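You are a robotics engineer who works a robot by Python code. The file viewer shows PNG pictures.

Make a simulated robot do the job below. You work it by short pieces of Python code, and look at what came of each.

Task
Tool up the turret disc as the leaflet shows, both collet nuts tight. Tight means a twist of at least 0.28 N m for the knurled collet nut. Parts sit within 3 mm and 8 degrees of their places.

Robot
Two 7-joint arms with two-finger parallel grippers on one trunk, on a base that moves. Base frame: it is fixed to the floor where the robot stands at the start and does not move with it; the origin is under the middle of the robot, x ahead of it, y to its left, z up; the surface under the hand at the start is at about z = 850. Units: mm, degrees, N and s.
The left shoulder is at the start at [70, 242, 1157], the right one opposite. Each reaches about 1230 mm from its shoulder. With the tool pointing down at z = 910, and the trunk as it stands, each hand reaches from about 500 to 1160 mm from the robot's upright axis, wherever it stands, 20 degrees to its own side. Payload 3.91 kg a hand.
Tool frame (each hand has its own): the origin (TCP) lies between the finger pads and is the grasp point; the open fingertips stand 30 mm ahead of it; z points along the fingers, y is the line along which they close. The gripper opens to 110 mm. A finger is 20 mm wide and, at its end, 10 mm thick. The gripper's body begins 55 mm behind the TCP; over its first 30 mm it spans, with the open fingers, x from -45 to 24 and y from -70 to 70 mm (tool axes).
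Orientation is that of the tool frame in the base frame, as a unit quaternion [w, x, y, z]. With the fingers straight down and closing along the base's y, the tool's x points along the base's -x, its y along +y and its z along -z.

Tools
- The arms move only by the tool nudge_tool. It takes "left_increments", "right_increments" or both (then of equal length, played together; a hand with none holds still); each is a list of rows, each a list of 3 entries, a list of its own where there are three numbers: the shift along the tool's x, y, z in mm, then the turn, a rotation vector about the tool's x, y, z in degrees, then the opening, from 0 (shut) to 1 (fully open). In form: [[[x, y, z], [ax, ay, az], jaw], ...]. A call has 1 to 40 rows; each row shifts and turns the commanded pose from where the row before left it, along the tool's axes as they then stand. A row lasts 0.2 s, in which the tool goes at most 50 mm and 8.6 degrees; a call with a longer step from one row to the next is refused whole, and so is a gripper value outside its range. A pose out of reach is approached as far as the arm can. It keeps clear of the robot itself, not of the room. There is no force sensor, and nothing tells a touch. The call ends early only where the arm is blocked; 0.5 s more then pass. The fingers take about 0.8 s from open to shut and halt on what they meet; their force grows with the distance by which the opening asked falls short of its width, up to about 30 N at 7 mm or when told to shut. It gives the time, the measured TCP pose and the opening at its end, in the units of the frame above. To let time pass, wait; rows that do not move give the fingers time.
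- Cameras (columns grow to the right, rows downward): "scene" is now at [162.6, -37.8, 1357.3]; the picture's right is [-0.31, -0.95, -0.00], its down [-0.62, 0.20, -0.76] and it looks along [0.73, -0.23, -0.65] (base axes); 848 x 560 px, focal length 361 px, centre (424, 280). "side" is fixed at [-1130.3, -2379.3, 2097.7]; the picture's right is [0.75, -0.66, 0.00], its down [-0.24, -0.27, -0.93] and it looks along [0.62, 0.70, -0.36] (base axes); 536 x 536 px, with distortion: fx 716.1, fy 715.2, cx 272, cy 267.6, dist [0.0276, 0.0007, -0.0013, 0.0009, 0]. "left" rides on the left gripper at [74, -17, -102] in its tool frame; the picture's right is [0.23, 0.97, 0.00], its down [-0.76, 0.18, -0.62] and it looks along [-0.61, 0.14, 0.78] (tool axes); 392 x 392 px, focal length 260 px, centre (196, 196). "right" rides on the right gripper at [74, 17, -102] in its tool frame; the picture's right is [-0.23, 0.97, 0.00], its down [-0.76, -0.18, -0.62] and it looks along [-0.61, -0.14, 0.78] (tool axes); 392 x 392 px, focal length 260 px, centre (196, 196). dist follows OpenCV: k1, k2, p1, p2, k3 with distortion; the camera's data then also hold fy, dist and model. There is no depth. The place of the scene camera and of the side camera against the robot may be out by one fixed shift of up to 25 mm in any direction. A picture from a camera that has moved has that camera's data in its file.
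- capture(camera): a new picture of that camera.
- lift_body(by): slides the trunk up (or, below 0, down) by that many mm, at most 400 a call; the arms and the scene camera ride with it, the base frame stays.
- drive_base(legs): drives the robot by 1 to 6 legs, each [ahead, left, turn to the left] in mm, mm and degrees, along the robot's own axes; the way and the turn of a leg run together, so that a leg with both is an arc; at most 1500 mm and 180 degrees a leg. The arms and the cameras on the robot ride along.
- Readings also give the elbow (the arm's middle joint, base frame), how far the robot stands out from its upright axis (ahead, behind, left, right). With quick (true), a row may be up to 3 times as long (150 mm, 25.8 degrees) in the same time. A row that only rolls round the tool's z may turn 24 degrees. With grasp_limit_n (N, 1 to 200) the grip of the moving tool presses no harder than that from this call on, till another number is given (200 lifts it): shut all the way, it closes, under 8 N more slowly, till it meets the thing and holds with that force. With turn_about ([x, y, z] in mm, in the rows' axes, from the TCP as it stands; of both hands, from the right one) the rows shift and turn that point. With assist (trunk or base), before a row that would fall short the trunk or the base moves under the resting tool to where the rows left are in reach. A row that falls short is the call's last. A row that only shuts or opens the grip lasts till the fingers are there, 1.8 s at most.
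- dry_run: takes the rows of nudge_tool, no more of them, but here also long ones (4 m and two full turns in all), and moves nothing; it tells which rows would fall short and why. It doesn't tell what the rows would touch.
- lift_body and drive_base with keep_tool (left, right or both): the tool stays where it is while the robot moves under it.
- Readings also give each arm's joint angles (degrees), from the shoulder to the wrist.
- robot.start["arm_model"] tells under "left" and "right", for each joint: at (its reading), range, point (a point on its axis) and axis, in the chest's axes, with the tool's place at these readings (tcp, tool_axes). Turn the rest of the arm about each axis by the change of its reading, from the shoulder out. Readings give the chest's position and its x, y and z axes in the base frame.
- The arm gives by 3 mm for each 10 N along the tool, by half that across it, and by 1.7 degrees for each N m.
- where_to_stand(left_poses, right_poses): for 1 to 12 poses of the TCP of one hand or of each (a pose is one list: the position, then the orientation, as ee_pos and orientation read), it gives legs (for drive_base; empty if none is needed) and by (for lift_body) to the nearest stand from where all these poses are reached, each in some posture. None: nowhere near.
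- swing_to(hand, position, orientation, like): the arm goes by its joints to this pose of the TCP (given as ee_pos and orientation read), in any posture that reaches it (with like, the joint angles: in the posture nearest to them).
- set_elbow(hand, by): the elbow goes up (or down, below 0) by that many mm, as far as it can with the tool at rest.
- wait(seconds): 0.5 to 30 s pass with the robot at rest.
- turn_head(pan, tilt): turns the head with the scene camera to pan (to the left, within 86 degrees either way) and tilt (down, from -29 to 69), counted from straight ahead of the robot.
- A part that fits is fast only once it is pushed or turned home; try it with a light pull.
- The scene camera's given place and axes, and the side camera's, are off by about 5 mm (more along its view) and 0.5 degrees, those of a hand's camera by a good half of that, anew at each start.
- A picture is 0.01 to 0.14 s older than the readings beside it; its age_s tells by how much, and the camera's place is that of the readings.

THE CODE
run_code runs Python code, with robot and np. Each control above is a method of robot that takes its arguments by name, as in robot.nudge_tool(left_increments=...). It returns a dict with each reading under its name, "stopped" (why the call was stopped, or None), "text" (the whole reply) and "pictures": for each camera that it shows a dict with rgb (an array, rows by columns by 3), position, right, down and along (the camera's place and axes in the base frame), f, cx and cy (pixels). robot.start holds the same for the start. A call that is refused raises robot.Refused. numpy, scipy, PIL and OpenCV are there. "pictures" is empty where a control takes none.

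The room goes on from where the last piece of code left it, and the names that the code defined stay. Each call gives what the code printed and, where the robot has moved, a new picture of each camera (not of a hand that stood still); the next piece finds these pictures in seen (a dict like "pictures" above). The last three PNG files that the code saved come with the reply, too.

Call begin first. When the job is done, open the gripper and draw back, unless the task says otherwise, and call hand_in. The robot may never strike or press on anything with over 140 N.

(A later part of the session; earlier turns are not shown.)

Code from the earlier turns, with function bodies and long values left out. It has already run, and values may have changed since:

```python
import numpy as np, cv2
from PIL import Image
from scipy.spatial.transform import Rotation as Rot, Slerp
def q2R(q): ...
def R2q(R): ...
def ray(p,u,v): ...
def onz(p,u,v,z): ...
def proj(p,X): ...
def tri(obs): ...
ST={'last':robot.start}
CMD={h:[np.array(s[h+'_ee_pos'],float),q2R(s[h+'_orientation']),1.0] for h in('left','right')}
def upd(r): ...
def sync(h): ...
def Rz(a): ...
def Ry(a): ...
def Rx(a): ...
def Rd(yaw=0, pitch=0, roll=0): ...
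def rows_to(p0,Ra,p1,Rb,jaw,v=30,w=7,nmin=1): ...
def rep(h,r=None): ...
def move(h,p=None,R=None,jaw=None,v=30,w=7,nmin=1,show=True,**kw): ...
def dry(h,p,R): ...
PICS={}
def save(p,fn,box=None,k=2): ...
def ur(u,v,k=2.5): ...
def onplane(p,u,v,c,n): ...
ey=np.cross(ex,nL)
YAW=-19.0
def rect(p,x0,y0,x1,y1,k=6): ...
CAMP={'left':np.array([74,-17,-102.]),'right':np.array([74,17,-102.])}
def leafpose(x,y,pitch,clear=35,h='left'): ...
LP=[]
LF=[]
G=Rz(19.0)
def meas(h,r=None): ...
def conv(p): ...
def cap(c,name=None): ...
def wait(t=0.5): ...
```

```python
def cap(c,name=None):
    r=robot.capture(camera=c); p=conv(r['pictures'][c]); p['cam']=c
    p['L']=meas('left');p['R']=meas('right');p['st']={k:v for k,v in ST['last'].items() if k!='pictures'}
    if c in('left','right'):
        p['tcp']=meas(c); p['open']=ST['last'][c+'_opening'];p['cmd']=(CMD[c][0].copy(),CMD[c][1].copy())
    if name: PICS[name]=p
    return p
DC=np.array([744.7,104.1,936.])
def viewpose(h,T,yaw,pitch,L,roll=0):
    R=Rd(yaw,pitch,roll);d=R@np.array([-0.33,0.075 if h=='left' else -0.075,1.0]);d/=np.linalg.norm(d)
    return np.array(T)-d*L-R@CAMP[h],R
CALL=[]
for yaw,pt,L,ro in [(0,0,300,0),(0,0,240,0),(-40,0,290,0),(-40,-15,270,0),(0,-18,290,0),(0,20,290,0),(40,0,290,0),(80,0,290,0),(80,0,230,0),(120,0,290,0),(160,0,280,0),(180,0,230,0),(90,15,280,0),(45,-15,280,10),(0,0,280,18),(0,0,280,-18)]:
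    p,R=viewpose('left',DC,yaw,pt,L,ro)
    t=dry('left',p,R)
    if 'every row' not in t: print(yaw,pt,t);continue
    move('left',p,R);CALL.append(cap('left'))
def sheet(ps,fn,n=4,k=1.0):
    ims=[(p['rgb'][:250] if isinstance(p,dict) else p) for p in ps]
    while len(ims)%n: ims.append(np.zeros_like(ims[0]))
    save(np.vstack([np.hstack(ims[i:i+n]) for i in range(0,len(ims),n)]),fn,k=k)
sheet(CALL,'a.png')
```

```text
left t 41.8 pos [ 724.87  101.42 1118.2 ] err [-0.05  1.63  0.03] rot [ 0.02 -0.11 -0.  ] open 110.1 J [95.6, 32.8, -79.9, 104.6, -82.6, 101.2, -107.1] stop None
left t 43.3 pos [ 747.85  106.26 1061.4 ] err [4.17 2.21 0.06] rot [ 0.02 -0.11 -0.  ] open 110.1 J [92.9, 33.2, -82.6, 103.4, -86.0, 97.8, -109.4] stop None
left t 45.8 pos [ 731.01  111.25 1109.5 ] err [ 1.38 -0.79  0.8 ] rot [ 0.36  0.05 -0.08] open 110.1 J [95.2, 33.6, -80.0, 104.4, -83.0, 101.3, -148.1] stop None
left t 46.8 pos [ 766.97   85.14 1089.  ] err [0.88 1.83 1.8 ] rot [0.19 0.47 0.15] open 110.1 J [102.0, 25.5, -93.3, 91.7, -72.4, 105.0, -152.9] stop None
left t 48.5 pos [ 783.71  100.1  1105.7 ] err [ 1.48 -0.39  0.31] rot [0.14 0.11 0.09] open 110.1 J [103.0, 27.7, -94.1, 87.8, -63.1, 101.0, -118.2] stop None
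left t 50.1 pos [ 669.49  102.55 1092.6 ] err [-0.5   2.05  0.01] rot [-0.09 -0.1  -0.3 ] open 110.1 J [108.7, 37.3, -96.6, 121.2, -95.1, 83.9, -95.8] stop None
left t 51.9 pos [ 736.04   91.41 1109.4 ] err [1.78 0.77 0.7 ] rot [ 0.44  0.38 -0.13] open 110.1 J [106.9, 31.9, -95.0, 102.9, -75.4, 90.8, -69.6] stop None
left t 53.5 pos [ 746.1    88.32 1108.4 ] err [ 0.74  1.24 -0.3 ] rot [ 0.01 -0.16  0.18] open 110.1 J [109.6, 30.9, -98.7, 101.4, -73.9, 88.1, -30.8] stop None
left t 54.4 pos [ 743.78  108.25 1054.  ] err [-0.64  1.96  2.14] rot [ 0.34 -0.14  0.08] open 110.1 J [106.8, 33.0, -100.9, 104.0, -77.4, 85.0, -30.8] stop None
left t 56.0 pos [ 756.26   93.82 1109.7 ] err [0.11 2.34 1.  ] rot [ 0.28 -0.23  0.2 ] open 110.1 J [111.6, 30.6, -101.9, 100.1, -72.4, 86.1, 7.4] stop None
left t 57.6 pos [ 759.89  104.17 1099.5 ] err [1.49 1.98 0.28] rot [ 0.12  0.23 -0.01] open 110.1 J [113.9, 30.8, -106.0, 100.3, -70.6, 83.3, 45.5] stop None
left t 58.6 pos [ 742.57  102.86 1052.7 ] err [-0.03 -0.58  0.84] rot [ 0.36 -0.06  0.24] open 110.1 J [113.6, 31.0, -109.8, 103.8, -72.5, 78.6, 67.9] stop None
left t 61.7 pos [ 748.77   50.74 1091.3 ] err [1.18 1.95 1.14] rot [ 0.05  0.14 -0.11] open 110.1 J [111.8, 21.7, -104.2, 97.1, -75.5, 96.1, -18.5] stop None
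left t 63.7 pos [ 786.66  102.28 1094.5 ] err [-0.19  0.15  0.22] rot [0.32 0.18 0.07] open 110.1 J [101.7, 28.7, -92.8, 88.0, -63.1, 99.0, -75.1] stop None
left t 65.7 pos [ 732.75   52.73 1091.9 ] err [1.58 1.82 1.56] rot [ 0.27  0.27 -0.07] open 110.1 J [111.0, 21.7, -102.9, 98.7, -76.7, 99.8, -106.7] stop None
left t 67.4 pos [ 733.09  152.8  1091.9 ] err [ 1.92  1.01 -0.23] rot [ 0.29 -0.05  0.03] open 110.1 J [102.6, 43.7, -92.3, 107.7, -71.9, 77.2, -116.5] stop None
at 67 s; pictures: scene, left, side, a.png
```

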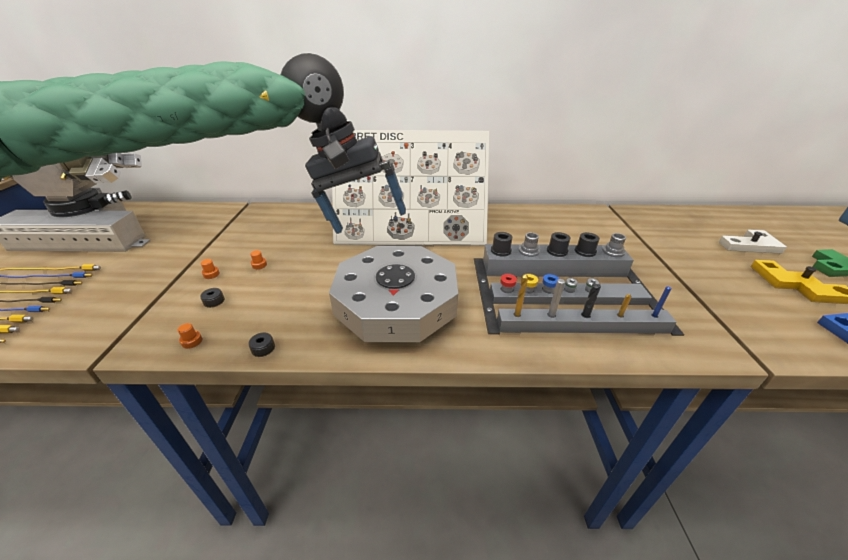

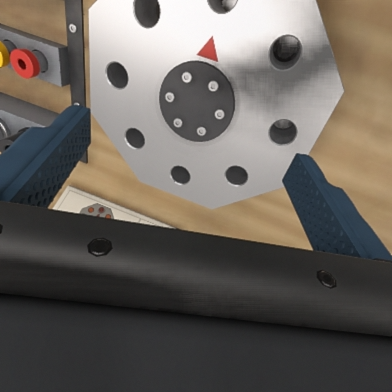

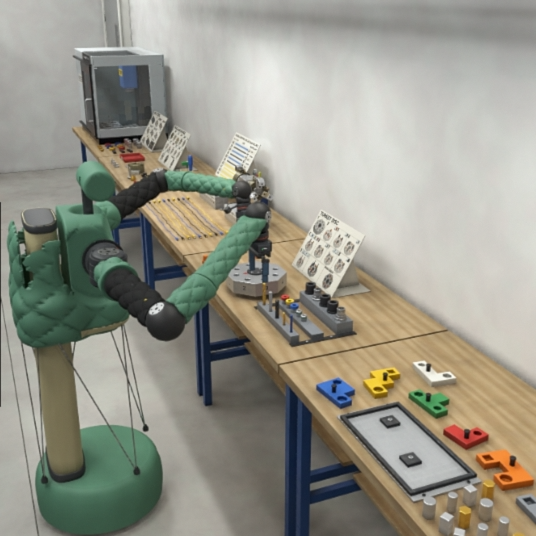

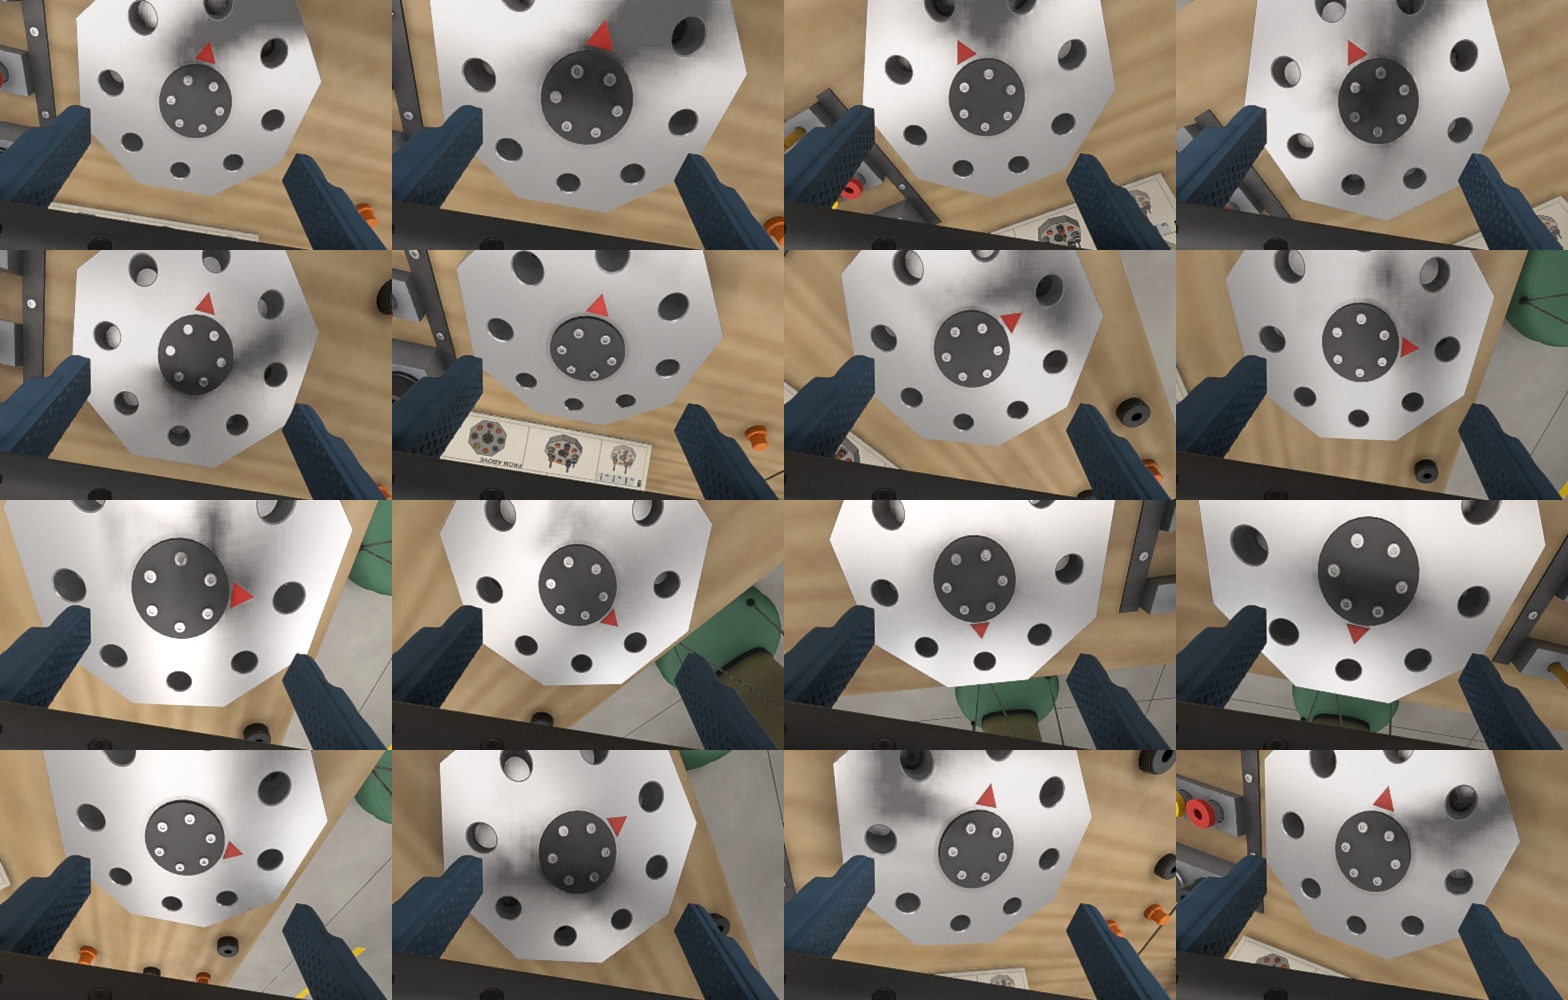

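```python
for p in CALL:
    t,R=p['tcp'];Rc=np.stack([p['right'],p['down'],p['along']],1)
    print(R.T@(p['position']-t),Rot.from_matrix(R.T@Rc).as_rotvec(degrees=True),p['age_s'])
def top(p,c,z,half,k=4):
    xs=np.arange(half,-half,-1/k);X,Y=np.meshgrid(xs,xs,indexing='ij')
    W=np.stack([c[0]+X,c[1]+Y,np.full_like(X,z)],-1)
    uv=proj(p,W).astype(np.float32)
    return cv2.remap(p['rgb'],uv[...,0]-0.5,uv[...,1]-0.5,cv2.INTER_CUBIC)
sheet([top(CALL[i],DC,936,140,2.5) for i in(0,4,7,10)],'a.png',2)
save(CALL[13],'b.png',(20,0,320,230),5)
```

```text
[  74.07  -17.71 -103.05] [-32.55 -25.83  73.71] 0.043
[  75.81  -17.57 -101.86] [-32.58 -25.74  73.89] 0.03
[  75.21  -16.12 -102.02] [-32.49 -25.86  73.68] 0.053
[  74.15  -18.05 -102.37] [-32.55 -25.83  73.84] 0.055
[  75.11  -15.67 -101.73] [-32.52 -25.8   73.85] 0.026
[  74.46  -17.01 -102.41] [-32.49 -25.64  73.79] 0.03
[  74.36  -15.15 -101.05] [-32.42 -25.91  73.68] 0.051
[  72.41  -15.62 -102.41] [-32.63 -25.91  73.74] 0.055
[  74.21  -16.46 -101.44] [-32.34 -25.78  73.77] 0.041
[  73.4   -16.72 -102.87] [-32.53 -25.65  73.8 ] 0.045
[  72.99  -16.95 -102.92] [-32.52 -25.76  73.74] 0.032
[  73.65  -18.22 -102.11] [-32.6  -25.71  73.96] 0.035
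[  73.13  -15.55 -101.93] [-32.33 -25.91  73.87] 0.026
[  74.12  -15.89 -103.31] [-32.5  -25.82  73.79] 0.03
[  72.66  -17.4  -100.89] [-32.46 -25.87  73.92] 0.035
[  73.84  -16.96 -102.67] [-32.48 -25.64  73.9 ] 0.04
at 67 s; pictures: a.png, b.png
```

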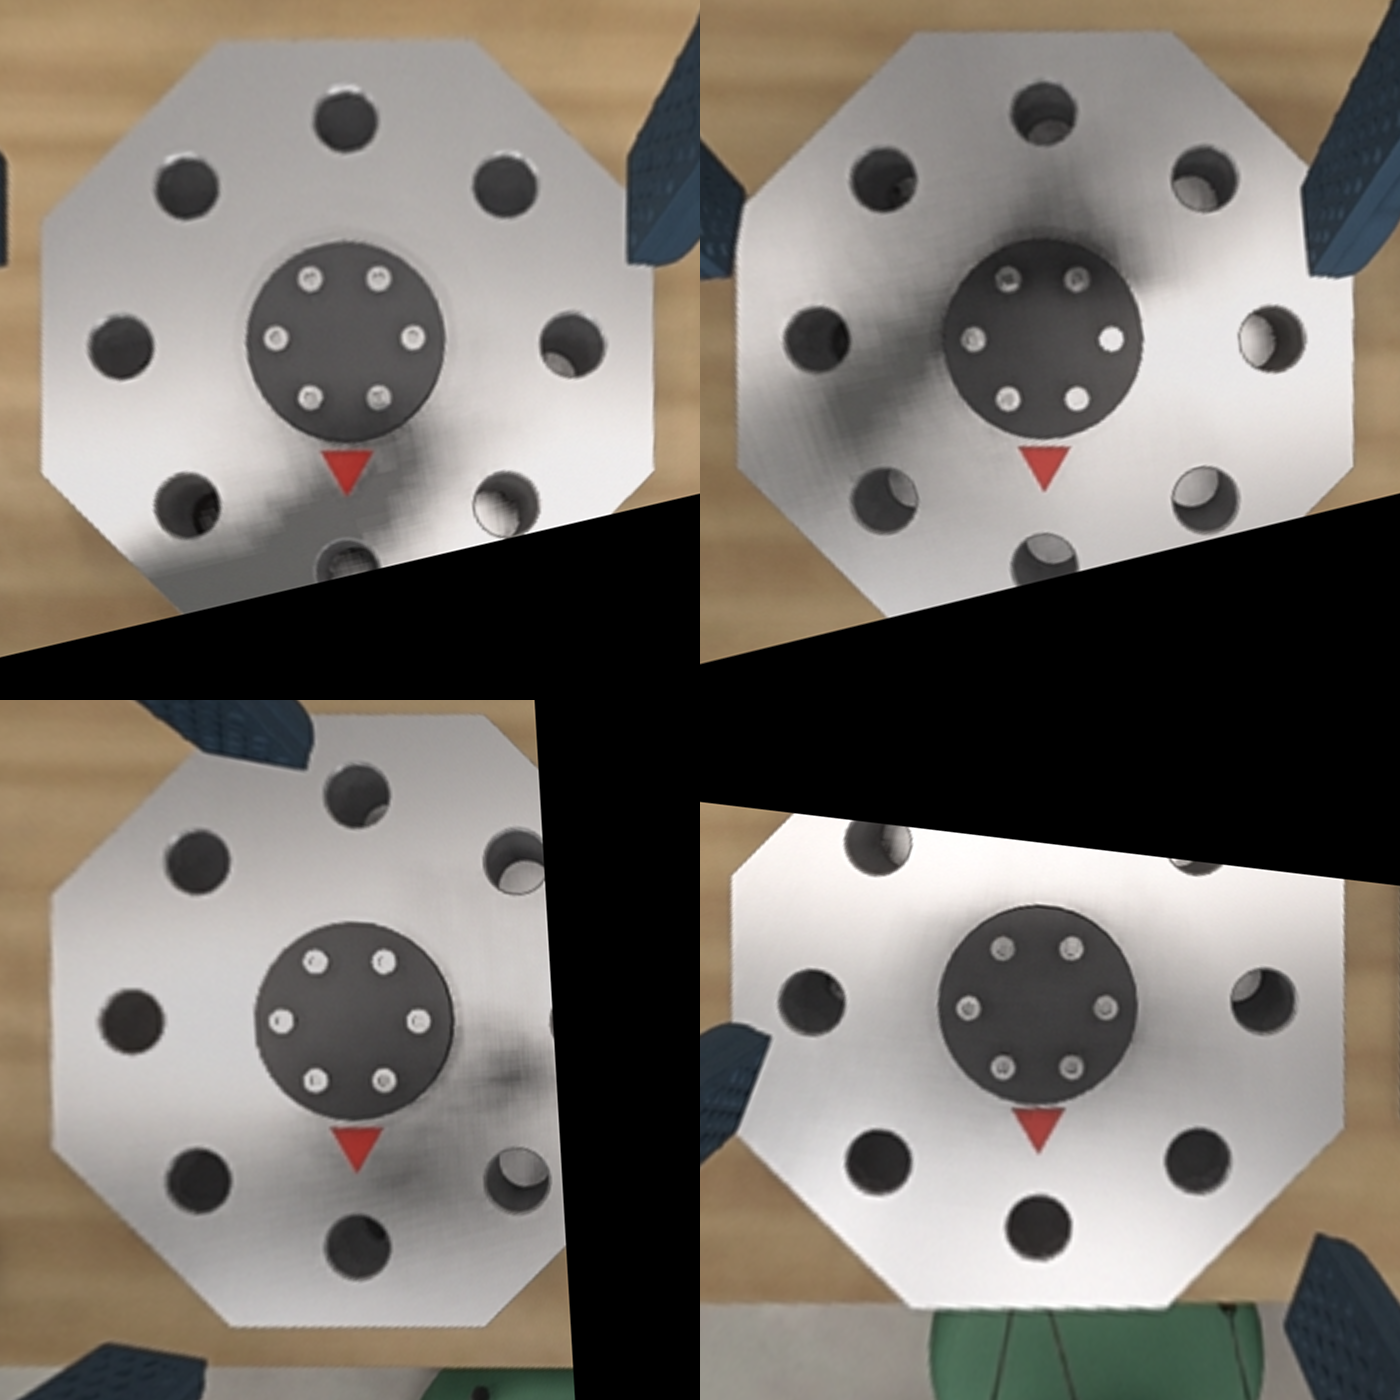

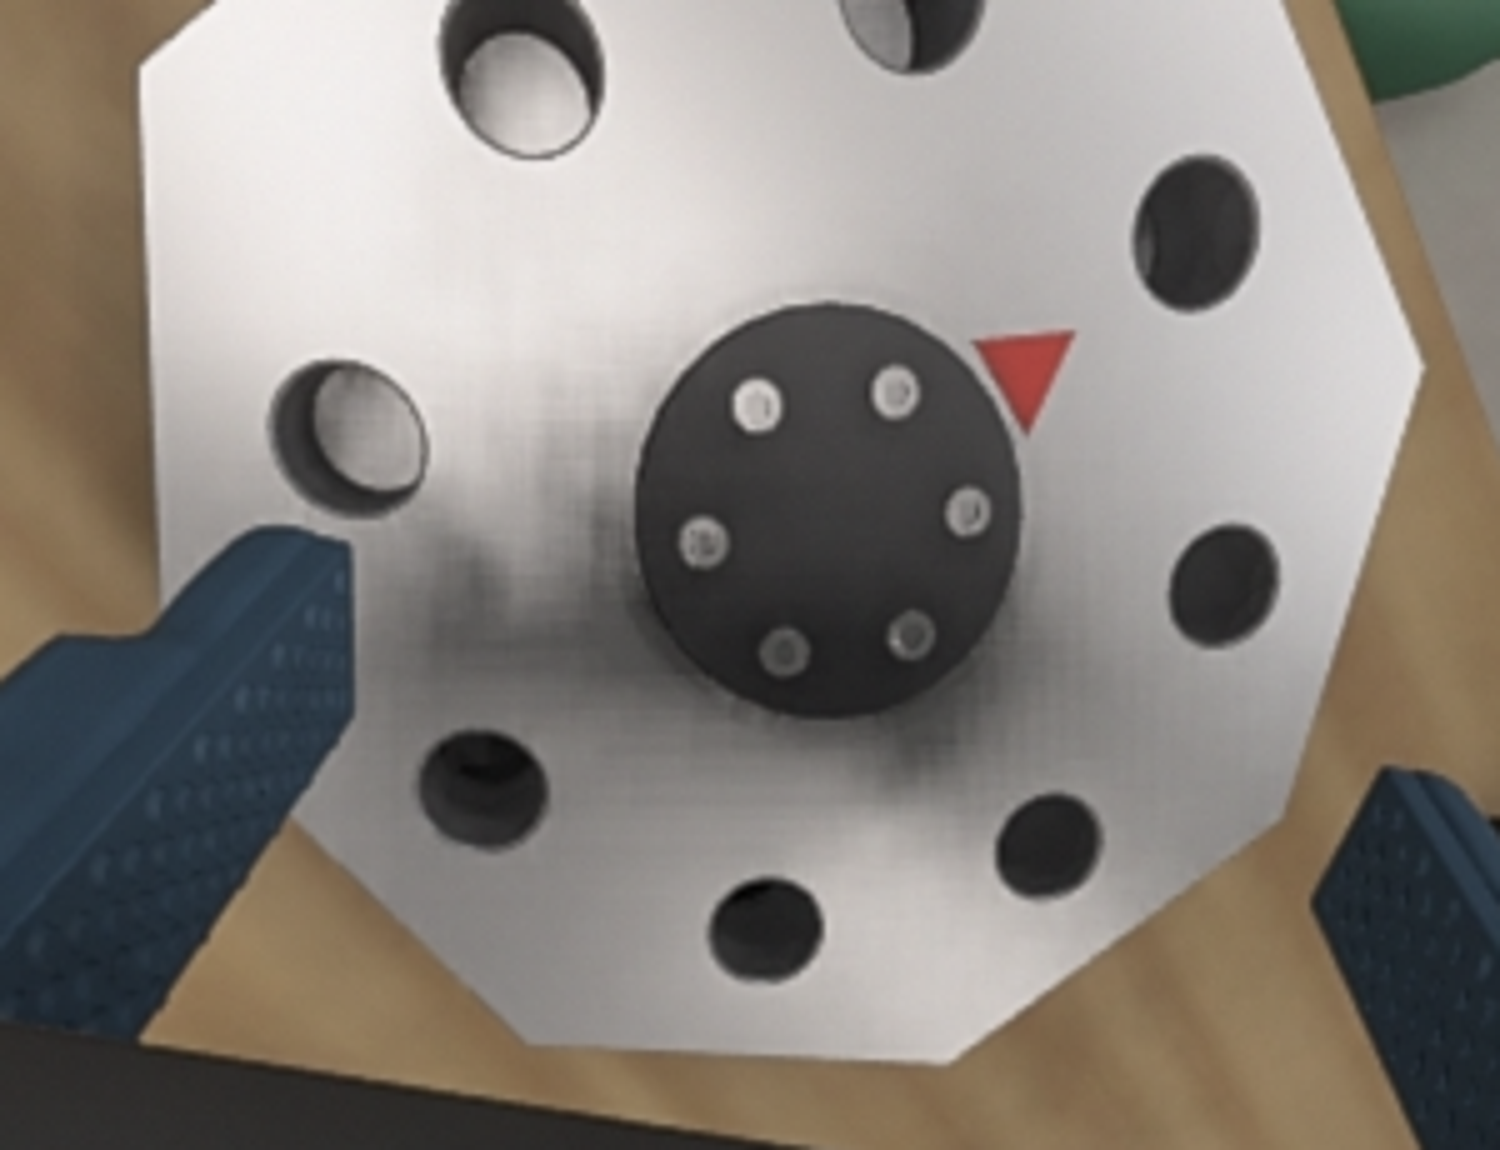

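```python
def Rc_(p): return np.stack([p['right'],p['down'],p['along']],1)
Rtc=Rot.from_matrix([p['tcp'][1].T@Rc_(p) for p in CALL]).mean().as_matrix();print(Rtc.T.round(4).tolist())
for p in CALL:
    t,R=p['tcp'];c,Rq=p['cmd'];Rt=Rc_(p)@Rtc.T
    print('cam',p['position']-Rt@CAMP['left']-c,Rot.from_matrix(Rt@Rq.T).as_rotvec(degrees=True),'tcp',t-c,Rot.from_matrix(R@Rq.T).as_rotvec(degrees=True), p['st']['chest position'])
```

```text
[[0.2265, 0.974, -0.0002], [-0.7619, 0.1771, -0.623], [-0.6068, 0.1413, 0.7822]]
cam [-0.02  0.99  1.17] [ 0.   -0.18  0.08] tcp [-0.05  1.63  0.03] [ 0.02 -0.11 -0.  ] [21.8, 48.9, 1158.3]
cam [ 2.38  1.78 -0.05] [ 0.13 -0.11 -0.05] tcp [4.17 2.21 0.06] [ 0.02 -0.11 -0.  ] [21.4, 48.8, 1154.7]
cam [1.07 0.59 0.88] [0.26 0.05 0.01] tcp [ 1.38 -0.79  0.8 ] [ 0.36  0.05 -0.08] [22.3, 48.0, 1153.6]
cam [0.26 0.98 2.24] [0.17 0.42 0.11] tcp [0.88 1.83 1.8 ] [0.19 0.47 0.15] [21.5, 46.9, 1156.5]
cam [0.37 0.93 0.42] [0.15 0.1  0.04] tcp [ 1.48 -0.39  0.31] [0.14 0.11 0.09] [23.2, 48.6, 1154.7]
cam [-1.23  2.25  0.05] [-0.05  0.01 -0.22] tcp [-0.5   2.05  0.01] [-0.09 -0.1  -0.3 ] [20.0, 48.7, 1154.5]
cam [ 0.47  1.88 -0.2 ] [ 0.36  0.24 -0.06] tcp [1.78 0.77 0.7 ] [ 0.44  0.38 -0.13] [23.2, 48.7, 1151.6]
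cam [-0.36  3.34  0.33] [ 0.18 -0.18  0.22] tcp [ 0.74  1.24 -0.3 ] [ 0.01 -0.16  0.18] [22.8, 48.8, 1151.8]
cam [-1.06  1.64  1.42] [ 0.22 -0.24  0.11] tcp [-0.64  1.96  2.14] [ 0.34 -0.14  0.08] [22.6, 49.5, 1152.8]
cam [-0.57  2.46  1.79] [ 0.16 -0.19  0.25] tcp [0.11 2.34 1.  ] [ 0.28 -0.23  0.2 ] [22.6, 49.4, 1155.3]
cam [0.51 2.16 1.2 ] [0.11 0.23 0.07] tcp [1.49 1.98 0.28] [ 0.12  0.23 -0.01] [21.3, 48.2, 1153.1]
cam [-0.37  0.5   0.98] [ 0.2  -0.08  0.14] tcp [-0.03 -0.58  0.84] [ 0.36 -0.06  0.24] [21.1, 48.2, 1153.2]
cam [0.16 2.83 1.21] [ 0.03  0.02 -0.25] tcp [1.18 1.95 1.14] [ 0.05  0.14 -0.11] [21.5, 48.0, 1153.1]
cam [-0.55  0.95  1.68] [0.32 0.15 0.08] tcp [-0.19  0.15  0.22] [0.32 0.18 0.07] [22.9, 48.9, 1151.5]
cam [2.98 1.58 0.32] [ 0.23  0.29 -0.21] tcp [1.58 1.82 1.56] [ 0.27  0.27 -0.07] [21.3, 46.8, 1152.9]
cam [1.85 1.31 0.22] [ 0.37  0.07 -0.05] tcp [ 1.92  1.01 -0.23] [ 0.29 -0.05  0.03] [22.0, 50.9, 1152.9]
at 67 s; pictures: none, as the robot has not moved
```

```python
from scipy.optimize import least_squares
from scipy.ndimage import map_coordinates, gaussian_filter
def setpose(p,pos,Rc):
    q=dict(p);q['position']=np.array(pos);q['right'],q['down'],q['along']=Rc.T;return q
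def pert(p,x,c=None):
    # rotate about point c (default the camera) by rotvec x[3:6] in degrees, shift by x[:3]
    dR=Rot.from_rotvec(x[3:6],degrees=True).as_matrix();c=p['position'] if c is None else c
    return setpose(p,c+dR@(p['position']-c)+x[:3],dR@Rc_(p))
def circ(c,r,n=24,a0=0,a1=360,ax=None):
    a=np.radians(np.linspace(a0,a1,n,endpoint=(a1-a0)<360));E=np.eye(3) if ax is None else ax
    u=np.stack([np.cos(a),np.sin(a),0*a],1)@E.T;t=np.stack([-np.sin(a),np.cos(a),0*a],1)@E.T
    return np.asarray(c)+r*u,t
def seg(a,b,n,m=0.08):
    a=np.asarray(a,float);b=np.asarray(b,float);s=np.linspace(m,1-m,n)[:,None]
    return a+(b-a)*s,np.tile((b-a)/np.linalg.norm(b-a),(n,1))
def cat(L): return np.vstack([l[0] for l in L]),np.vstack([l[1] for l in L])
def fimg(p):
    if '_f' not in p: p['_f']=gaussian_filter(p['rgb'].astype(np.float32),(0.5,0.5,0))
    return p['_f']
def find_edges(p,X,T,d,mask=None,thr=6,sign=None):
    uv=proj(p,X);t=proj(p,X+0.1*T)-uv;t/=np.linalg.norm(t,axis=1)[:,None]+1e-12;n=np.stack([t[:,1],-t[:,0]],1)
    ss=np.arange(-d-0.75,d+0.76,0.25);im=fimg(p);H,W=im.shape[:2]
    prof=0
    for o in(-0.6,0,0.6):
        Q=uv[:,None,:]+ss[None,:,None]*n[:,None,:]+o*t[:,None,:]-0.5
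        prof=prof+np.stack([map_coordinates(im[...,c],[Q[...,1],Q[...,0]],order=1,mode='nearest') for c in range(3)],-1)/3
    g=(prof[:,4:]-prof[:,:-4]);gm=np.linalg.norm(g,axis=2)/np.sqrt(3);s2=ss[2:-2]
    if sign is not None: gm=gm*((g.sum(2)*np.reshape(sign,(-1,1)))>=0)
    i=np.argmax(gm*(1-0.25*(s2/(d+.3))**2),1);ii=np.arange(len(X))
    ok=(i>0)&(i<len(s2)-1)&(gm[ii,i]>thr)
    w=np.clip(gm-0.7*gm[ii,i][:,None],0,None)*(np.abs(s2[None]-s2[i][:,None])<1.3)
    off=(w*s2).sum(1)/(w.sum(1)+1e-9);e=uv+off[:,None]*n
    ok&=(uv[:,0]>d+1)&(uv[:,0]<W-d-1)&(uv[:,1]>d+1)&(uv[:,1]<H-d-1)
    if mask is not None: ok&=~mask[np.clip(uv[:,1].astype(int),0,H-1),np.clip(uv[:,0].astype(int),0,W-1)]
    return e,n,ok
HE={'left':[CAMP['left'].copy(),Rtc.copy()]}
def toolcam(h): 
    t,R=HE[h];return dict(position=t,right=R[:,0],down=R[:,1],along=R[:,2],f=260.3,cx=196.,cy=196.)
def hull(m,p,X):
    cv2.fillConvexPoly(m,cv2.convexHull(np.round(proj(p,X)).astype(np.int32)),1)
def gmask(h,op,extra=(),dil=5):
    m=np.zeros((392,392),np.uint8);tc=toolcam(h)
    for sg in(-1,1):
        hull(m,tc,np.array([[x,sg*(op/2+y),z] for x in(-11,11) for y,z in((-1,31),(11,31),(19,5),(19,-55),(-1,-55))],float))
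    poly=[[0,200],[392,260],[392,392],[0,392]] if h=='left' else [[0,263],[392,203],[392,392],[0,392]]
    cv2.fillPoly(m,[np.array(poly)],1)
    for X in extra: hull(m,tc,X)
    return cv2.dilate(m,np.ones((2*dil+1,2*dil+1),np.uint8))>0
# disc model: cx,cy,z,ang,Rb,rh,apo,rhub,zhub,Rs,rs,zs
DM=np.array([744.7,104.1,936,0,90,13,122.5,39,4,27,4.7,6])
def station(k,m=None):
    m=DM if m is None else m;a=np.radians(180+45*(k-1)+m[3]);return np.array([m[0]+m[4]*np.cos(a),m[1]+m[4]*np.sin(a),m[2]])
def discpts(m,holes=range(1,9)):
    L=[circ(station(k,m),m[5],20) for k in holes];c=m[:3]
    V=[c+m[6]/np.cos(np.pi/8)*np.array([np.cos(a),np.sin(a),0]) for a in np.radians(22.5+m[3]+45*np.arange(9))]
    L+=[seg(V[i],V[i+1],16) for i in range(8)]
    L+=[circ(c+[0,0,m[8]],m[7],40)]
    L+=[circ(c+[m[9]*np.cos(a),m[9]*np.sin(a),m[11]],m[10],8) for a in np.radians(90+m[3]+60*np.arange(6))]
    return cat(L)
def fitpose(p,X,T,mask,ds=(10,6,3,2,1.5),c=None,prior=(3,0.5),p0=None):
    fimg(p);q=p if p0 is None else p0;base=q;x=np.zeros(6)
    for d in ds:
        e,n,ok=find_edges(q,X,T,d,mask)
        def f(x): return np.r_[((proj(pert(base,x,c),X[ok])-e[ok])*n[ok]).sum(1),0.3*x[:3]/prior[0],0.3*x[3:]/prior[1]]
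        x=least_squares(f,x,loss='soft_l1',f_scale=0.25).x;q=pert(base,x,c)
    r=f(x)[:-6];q['fit']=(int(ok.sum()),float(np.median(abs(r))*1.48));q['_e']=(e,n,ok)
    return q
def overlay(p,Xs,box=None,k=3,cols=((255,0,0),(0,255,0),(0,255,255),(255,0,255),(255,255,0))):
    box=box or (0,0,p['rgb'].shape[1],p['rgb'].shape[0]);box=[int(b) for b in box]
    M=np.array([[1/k,0,box[0]-0.5+0.5/k],[0,1/k,box[1]-0.5+0.5/k]])
    im=cv2.warpAffine(p['rgb'],M,(int((box[2]-box[0])*k),int((box[3]-box[1])*k)),flags=cv2.INTER_CUBIC|cv2.WARP_INVERSE_MAP)
    for i,X in enumerate(Xs):
        for u in (proj(p,np.reshape(X,(-1,3)))-box[:2])*k-0.5:
            if abs(u).max()<1e4: cv2.circle(im,(int(round(u[0]*8)),int(round(u[1]*8))),9,cols[i%len(cols)],-1,cv2.LINE_AA,3)
    return im
mL=gmask('left',110)
X,T=discpts(DM)
FL=[fitpose(p,X,T,mL) for p in CALL]
print([q['fit'] for q in FL])
sheet([overlay(FL[i],[X],(0,0,392,250),2) for i in(0,4,7,10)],'a.png',2)
```

```text
[(322, 0.3950078176381496), (279, 0.43091998247333674), (307, 0.3960098919407881), (301, 0.301903941596973), (320, 0.2647518679661325), (321, 0.5394361935242068), (315, 0.39241069811164), (303, 0.3422845250585889), (117, 0.7929482802446747), (88, 1.0332823499465482), (62, 1.1160149319473185), (61, 0.34676197152770455), (197, 0.48025368482723396), (309, 0.2902192539419091), (306, 0.38033226813653087), (307, 0.43332394885074405)]
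at 67 s; pictures: a.png
```

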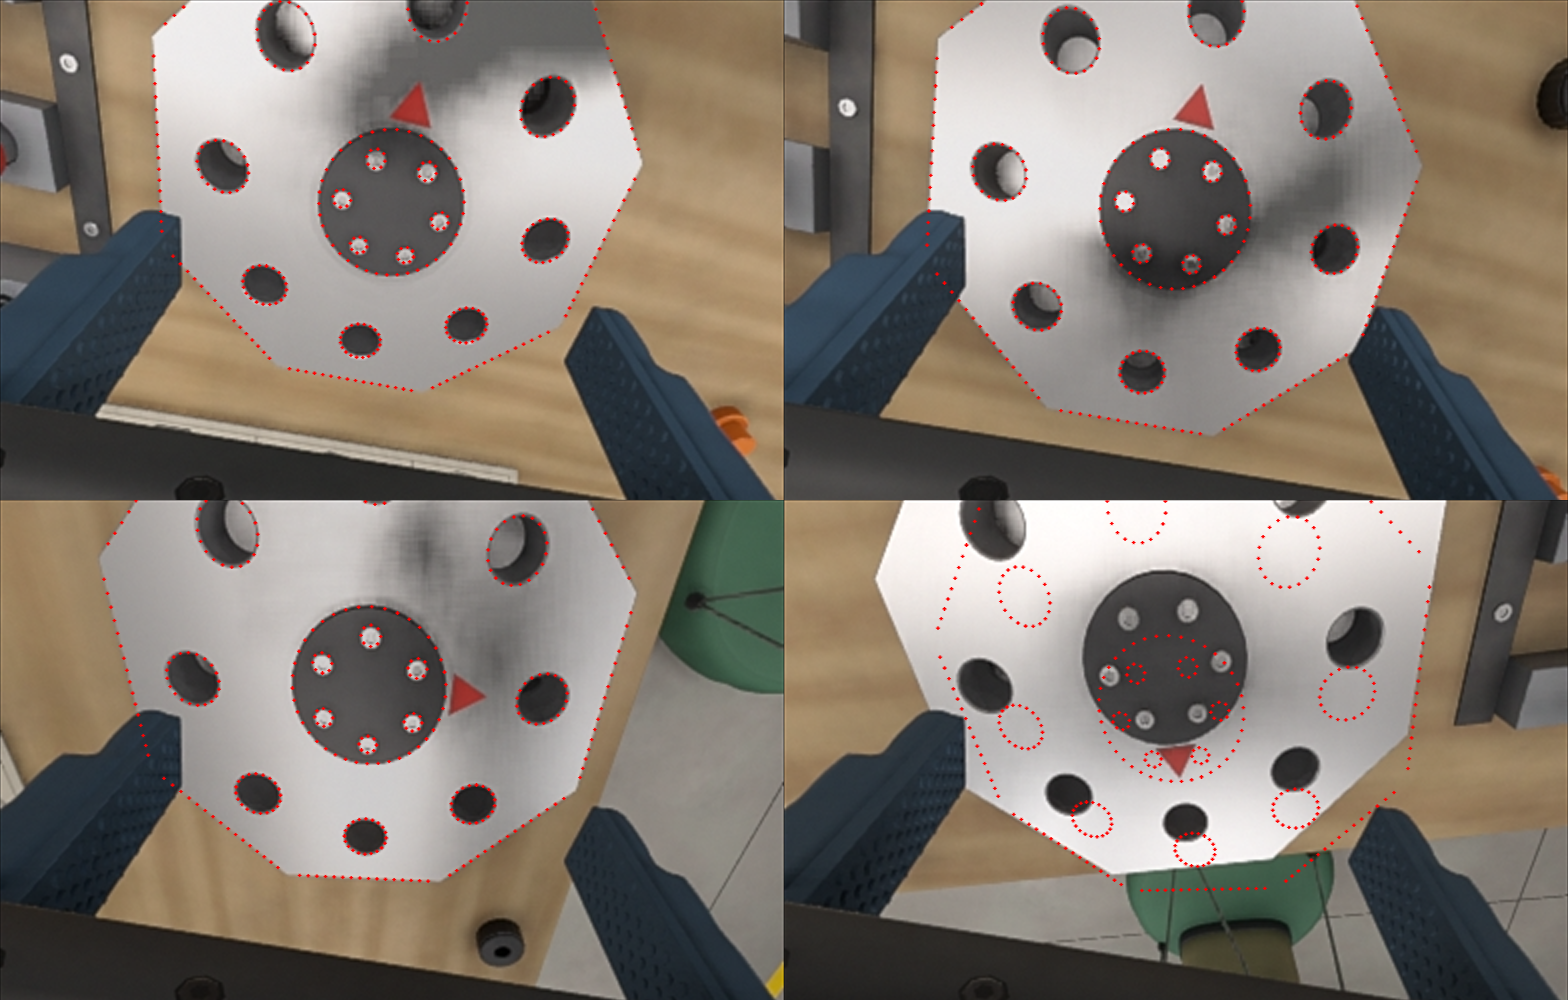

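```python
def coarse(p,X,T,mask,rng=14,step=1.0):
    im=fimg(p);gx=np.gradient(im,axis=1);gy=np.gradient(im,axis=0);H,W=im.shape[:2]
    uv=proj(p,X);t=proj(p,X+0.1*T)-uv;t/=np.linalg.norm(t,axis=1)[:,None]+1e-12;n=np.stack([t[:,1],-t[:,0]],1)
    best=(-1,0,0)
    for dx in np.arange(-rng,rng+.1,step):
        for dy in np.arange(-rng,rng+.1,step):
            u=proj(p,X+[dx,dy,0]).astype(int);ok=(u[:,0]>=0)&(u[:,0]<W)&(u[:,1]>=0)&(u[:,1]<H);u=u[ok];nn=n[ok]
            g=np.linalg.norm(gx[u[:,1],u[:,0]]*nn[:,:1]+gy[u[:,1],u[:,0]]*nn[:,1:],axis=1)
            if mask is not None: g=g*~mask[u[:,1],u[:,0]]
            sc=np.minimum(g,25).sum()
            if sc>best[0]:best=(sc,dx,dy)
    return np.array([best[1],best[2],0.])
def fitdisc(p,mask,X=None,T=None,rng=10,**kw):
    if X is None: X,T=discpts(DM)
    d=coarse(p,X,T,mask,rng)
    return fitpose(p,X,T,mask,ds=(4,3,2,1.5),p0=pert(p,np.r_[-d,0,0,0]),**kw)
FL=[fitdisc(p,mL,rng=14) for p in CALL]
print([(q['fit'][0],round(q['fit'][1],2)) for q in FL])
def tcpread(p):
    h=p['cam'];Rt=Rc_(p)@RTC0[h].T;t1=p['position']-Rt@CAMP[h]
    t,R=p['tcp'];return (t+t1)/2,Rot.from_matrix([R,Rt]).mean().as_matrix()
RTC0={'left':Rtc.copy()}
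from scipy.sparse import lil_matrix
def bundle(views,raws,h,free,sp=0.8,sr=0.1):
    global DM
    N=len(views);t0,R0_=HE[h];TR=[tcpread(p) for p in raws];free=list(free);nf=len(free)
    def un(x):
        m=DM.copy();m[free]+=x[:nf];t=t0+x[nf:nf+3];R=Rot.from_rotvec(x[nf+3:nf+6],degrees=True).as_matrix()@R0_
        return m,t,R,[pert(q,x[nf+6+6*i:nf+12+6*i]) for i,q in enumerate(views)]
    def f(x,parts=False):
        m,t,R,qs=un(x);X,_=discpts(m);out=[];pr=[]
        for q,v,(tp,tR) in zip(qs,views,TR):
            e,n,ok=v['_e'];r=((proj(q,X[ok])-e[ok])*n[ok]).sum(1)/0.25
            r=np.sign(r)*np.sqrt(2*(np.sqrt(1+r*r)-1))*0.5
            Rt=Rc_(q)@R.T;dp=q['position']-Rt@t-tp;dr=Rot.from_matrix(Rt@tR.T).as_rotvec(degrees=True)
            out+=[r,dp/sp,dr/sr];pr.append(np.r_[dp,dr])
        return np.array(pr) if parts else np.concatenate(out)
    sol=least_squares(f,np.zeros(nf+6+6*N),max_nfev=15);m,t,R,qs=un(sol.x);DM=m;HE[h]=[t,R]
    cov=np.linalg.inv(sol.jac.T@sol.jac)
    print('DM',m,'\nHE',t,Rot.from_matrix(R@RTC0[h].T).as_rotvec(degrees=True),'sd',np.sqrt(np.diag(cov))[:nf+6])
    return qs,f(sol.x,True)
for it in range(2):
    FL,pr=bundle(FL,CALL,'left',range(12))
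    X,T=discpts(DM);FL=[fitpose(p,X,T,mL,ds=(1.5,1.5),p0=q) for p,q in zip(CALL,FL)]
print([(q['fit'][0],round(q['fit'][1],2)) for q in FL])
def truetcp(q):
    t,R=HE[q['cam']];Rt=Rc_(q)@R.T;return q['position']-Rt@t,Rt
for q,p,d in zip(FL,CALL,pr):
    t,R=truetcp(q);print(d,' vs cmd',t-p['cmd'][0],Rot.from_matrix(R@p['cmd'][1].T).as_rotvec(degrees=True))
```

```text
[(322, 0.4), (279, 0.43), (307, 0.4), (301, 0.3), (320, 0.27), (321, 0.54), (315, 0.4), (303, 0.34), (265, 0.39), (292, 0.27), (283, 0.28), (250, 0.3), (292, 0.34), (309, 0.29), (306, 0.38), (307, 0.44)]
DM [755.25 109.09 927.67   0.16  91.15  13.17 123.78  39.77   4.39  26.85   4.57   9.1 ] 
HE [ 66.14 -15.61 -97.41] [-0.25  0.07 -0.13] sd [0.27 0.25 1.06 0.17 0.86 0.13 1.17 0.38 0.12 0.26 0.05 0.13 0.78 0.39 2.69 0.03 0.04 0.17]
DM [755.26 109.07 927.71   0.14  91.12  13.17 123.73  39.75   4.43  26.82   4.62   9.27] 
HE [ 66.06 -15.55 -97.36] [-0.25  0.08 -0.11] sd [0.27 0.25 1.06 0.17 0.86 0.13 1.17 0.38 0.12 0.26 0.05 0.13 0.78 0.39 2.69 0.03 0.04 0.17]
[(323, 0.24), (279, 0.28), (308, 0.23), (301, 0.24), (320, 0.24), (327, 0.47), (315, 0.26), (304, 0.19), (264, 0.22), (292, 0.15), (282, 0.14), (253, 0.22), (297, 0.21), (308, 0.2), (307, 0.27), (308, 0.31)]
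[ 0.38 -0.13  0.16  0.03  0.   -0.05]  vs cmd [0.46 1.05 0.78] [ 0.08 -0.11 -0.02]
[-0.56  0.58 -0.49  0.01  0.06 -0.  ]  vs cmd [ 2.78  2.64 -0.46] [ 0.06 -0.03 -0.04]
[-0.1  -0.46 -0.49 -0.04 -0.03 -0.01]  vs cmd [ 0.97 -0.52  0.26] [ 0.25 -0.03 -0.03]
[ 0.1  -0.75  0.87 -0.04 -0.07 -0.07]  vs cmd [0.34 0.71 2.92] [0.12 0.27 0.03]
[-0.25  0.27  0.01 -0.   -0.08 -0.03]  vs cmd [0.19 0.55 0.42] [ 0.14 -0.12  0.03]
[ 0.64  0.15 -0.11 -0.    0.15  0.02]  vs cmd [0.26 2.28 0.3 ] [-0.08  0.27 -0.21]
[ 0.09  0.06 -0.14 -0.02 -0.02  0.09]  vs cmd [1.23 1.42 0.12] [0.37 0.3  0.03]
[-0.05  0.1   0.06  0.03  0.01 -0.01]  vs cmd [0.19 2.29 0.04] [ 0.16 -0.15  0.19]
[-0.32 -0.05 -0.13  0.02  0.01 -0.  ]  vs cmd [-1.16  1.72  1.63] [ 0.31 -0.17  0.09]
[ 0.18 -0.43 -0.49 -0.02  0.03  0.03]  vs cmd [0.14 1.98 0.88] [ 0.2  -0.12  0.28]
[-0.65  0.05 -0.32  0.   -0.05 -0.03]  vs cmd [0.08 2.1  0.47] [ 0.12  0.09 -0.01]
[ 0.28  0.39 -0.14  0.01 -0.03  0.01]  vs cmd [0.05 0.37 0.78] [ 0.28 -0.11  0.21]
[ 0.35 -0.42  0.19  0.04 -0.02  0.05]  vs cmd [1.06 1.86 1.31] [ 0.12  0.07 -0.12]
[ 0.3  -0.1   0.07  0.01 -0.1  -0.01]  vs cmd [-0.37  0.38  1.08] [ 0.35 -0.02  0.06]
[ 0.09  0.31  0.11 -0.08  0.03  0.04]  vs cmd [2.48 2.32 1.3 ] [ 0.06  0.37 -0.1 ]
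[-0.5   0.43  0.84  0.07  0.03 -0.05]  vs cmd [1.45 1.38 1.  ] [ 0.47  0.07 -0.07]
at 67 s; pictures: none, as the robot has not moved
```

```python
def jaw(h,mm,n=1,**kw):
    return move(h,jaw=mm/110.,nmin=n,**kw)
move('left',[745,110,1100],Rd(0))
FP={}
for o in (60,25,0):
    jaw('left',o);FP[o]=cap('left')
FP[110]=CALL[7]
def fingerpts(op):
    L=[]
    for sg in(-1,1):
        L+=[seg([-10,sg*op/2,30],[10,sg*op/2,30],8,0),seg([10,sg*op/2,30],[10,sg*op/2,-40],15,0),seg([-10,sg*op/2,30],[-10,sg*op/2,-40],15,0),seg([10,sg*op/2,30],[10,sg*(op/2+10),30],4,0)]
    return cat(L)[0]
ims=[]
for o,p in FP.items():
    tc=toolcam('left');tc['rgb']=np.clip(p['rgb'].astype(float)**0.7*5.5,0,255).astype(np.uint8)
    ims.append(overlay(tc,[fingerpts(p['open'])],(0,70,392,250),4))
save(np.vstack(ims[:2]),'a.png',k=1);save(np.vstack(ims[2:]),'b.png',k=1)
```

```text
left t 68.5 pos [ 748.59  111.17 1100.1 ] err [3.59 1.17 0.1 ] rot [0.34 0.06 0.11] open 110.1 J [108.2, 33.2, -97.9, 102.4, -75.1, 88.8, -111.9] stop None
left t 69.3 pos [ 747.1   111.51 1100.2 ] err [2.1  1.51 0.2 ] rot [0.32 0.17 0.11] open 59.9 J [108.2, 33.1, -97.9, 102.3, -75.1, 89.0, -111.9] stop None
left t 69.8 pos [ 748.3   111.71 1099.7 ] err [ 3.3   1.71 -0.3 ] rot [0.34 0.06 0.11] open 25.1 J [108.2, 33.0, -97.9, 102.2, -75.1, 89.0, -111.9] stop None
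left t 70.4 pos [ 746.23  110.36 1099.7 ] err [ 1.23  0.36 -0.3 ] rot [-0.13  0.09  0.11] open 0.0 J [108.1, 33.2, -97.7, 102.3, -74.9, 88.8, -111.9] stop None
at 70 s; pictures: scene, left, side, a.png, b.png
```

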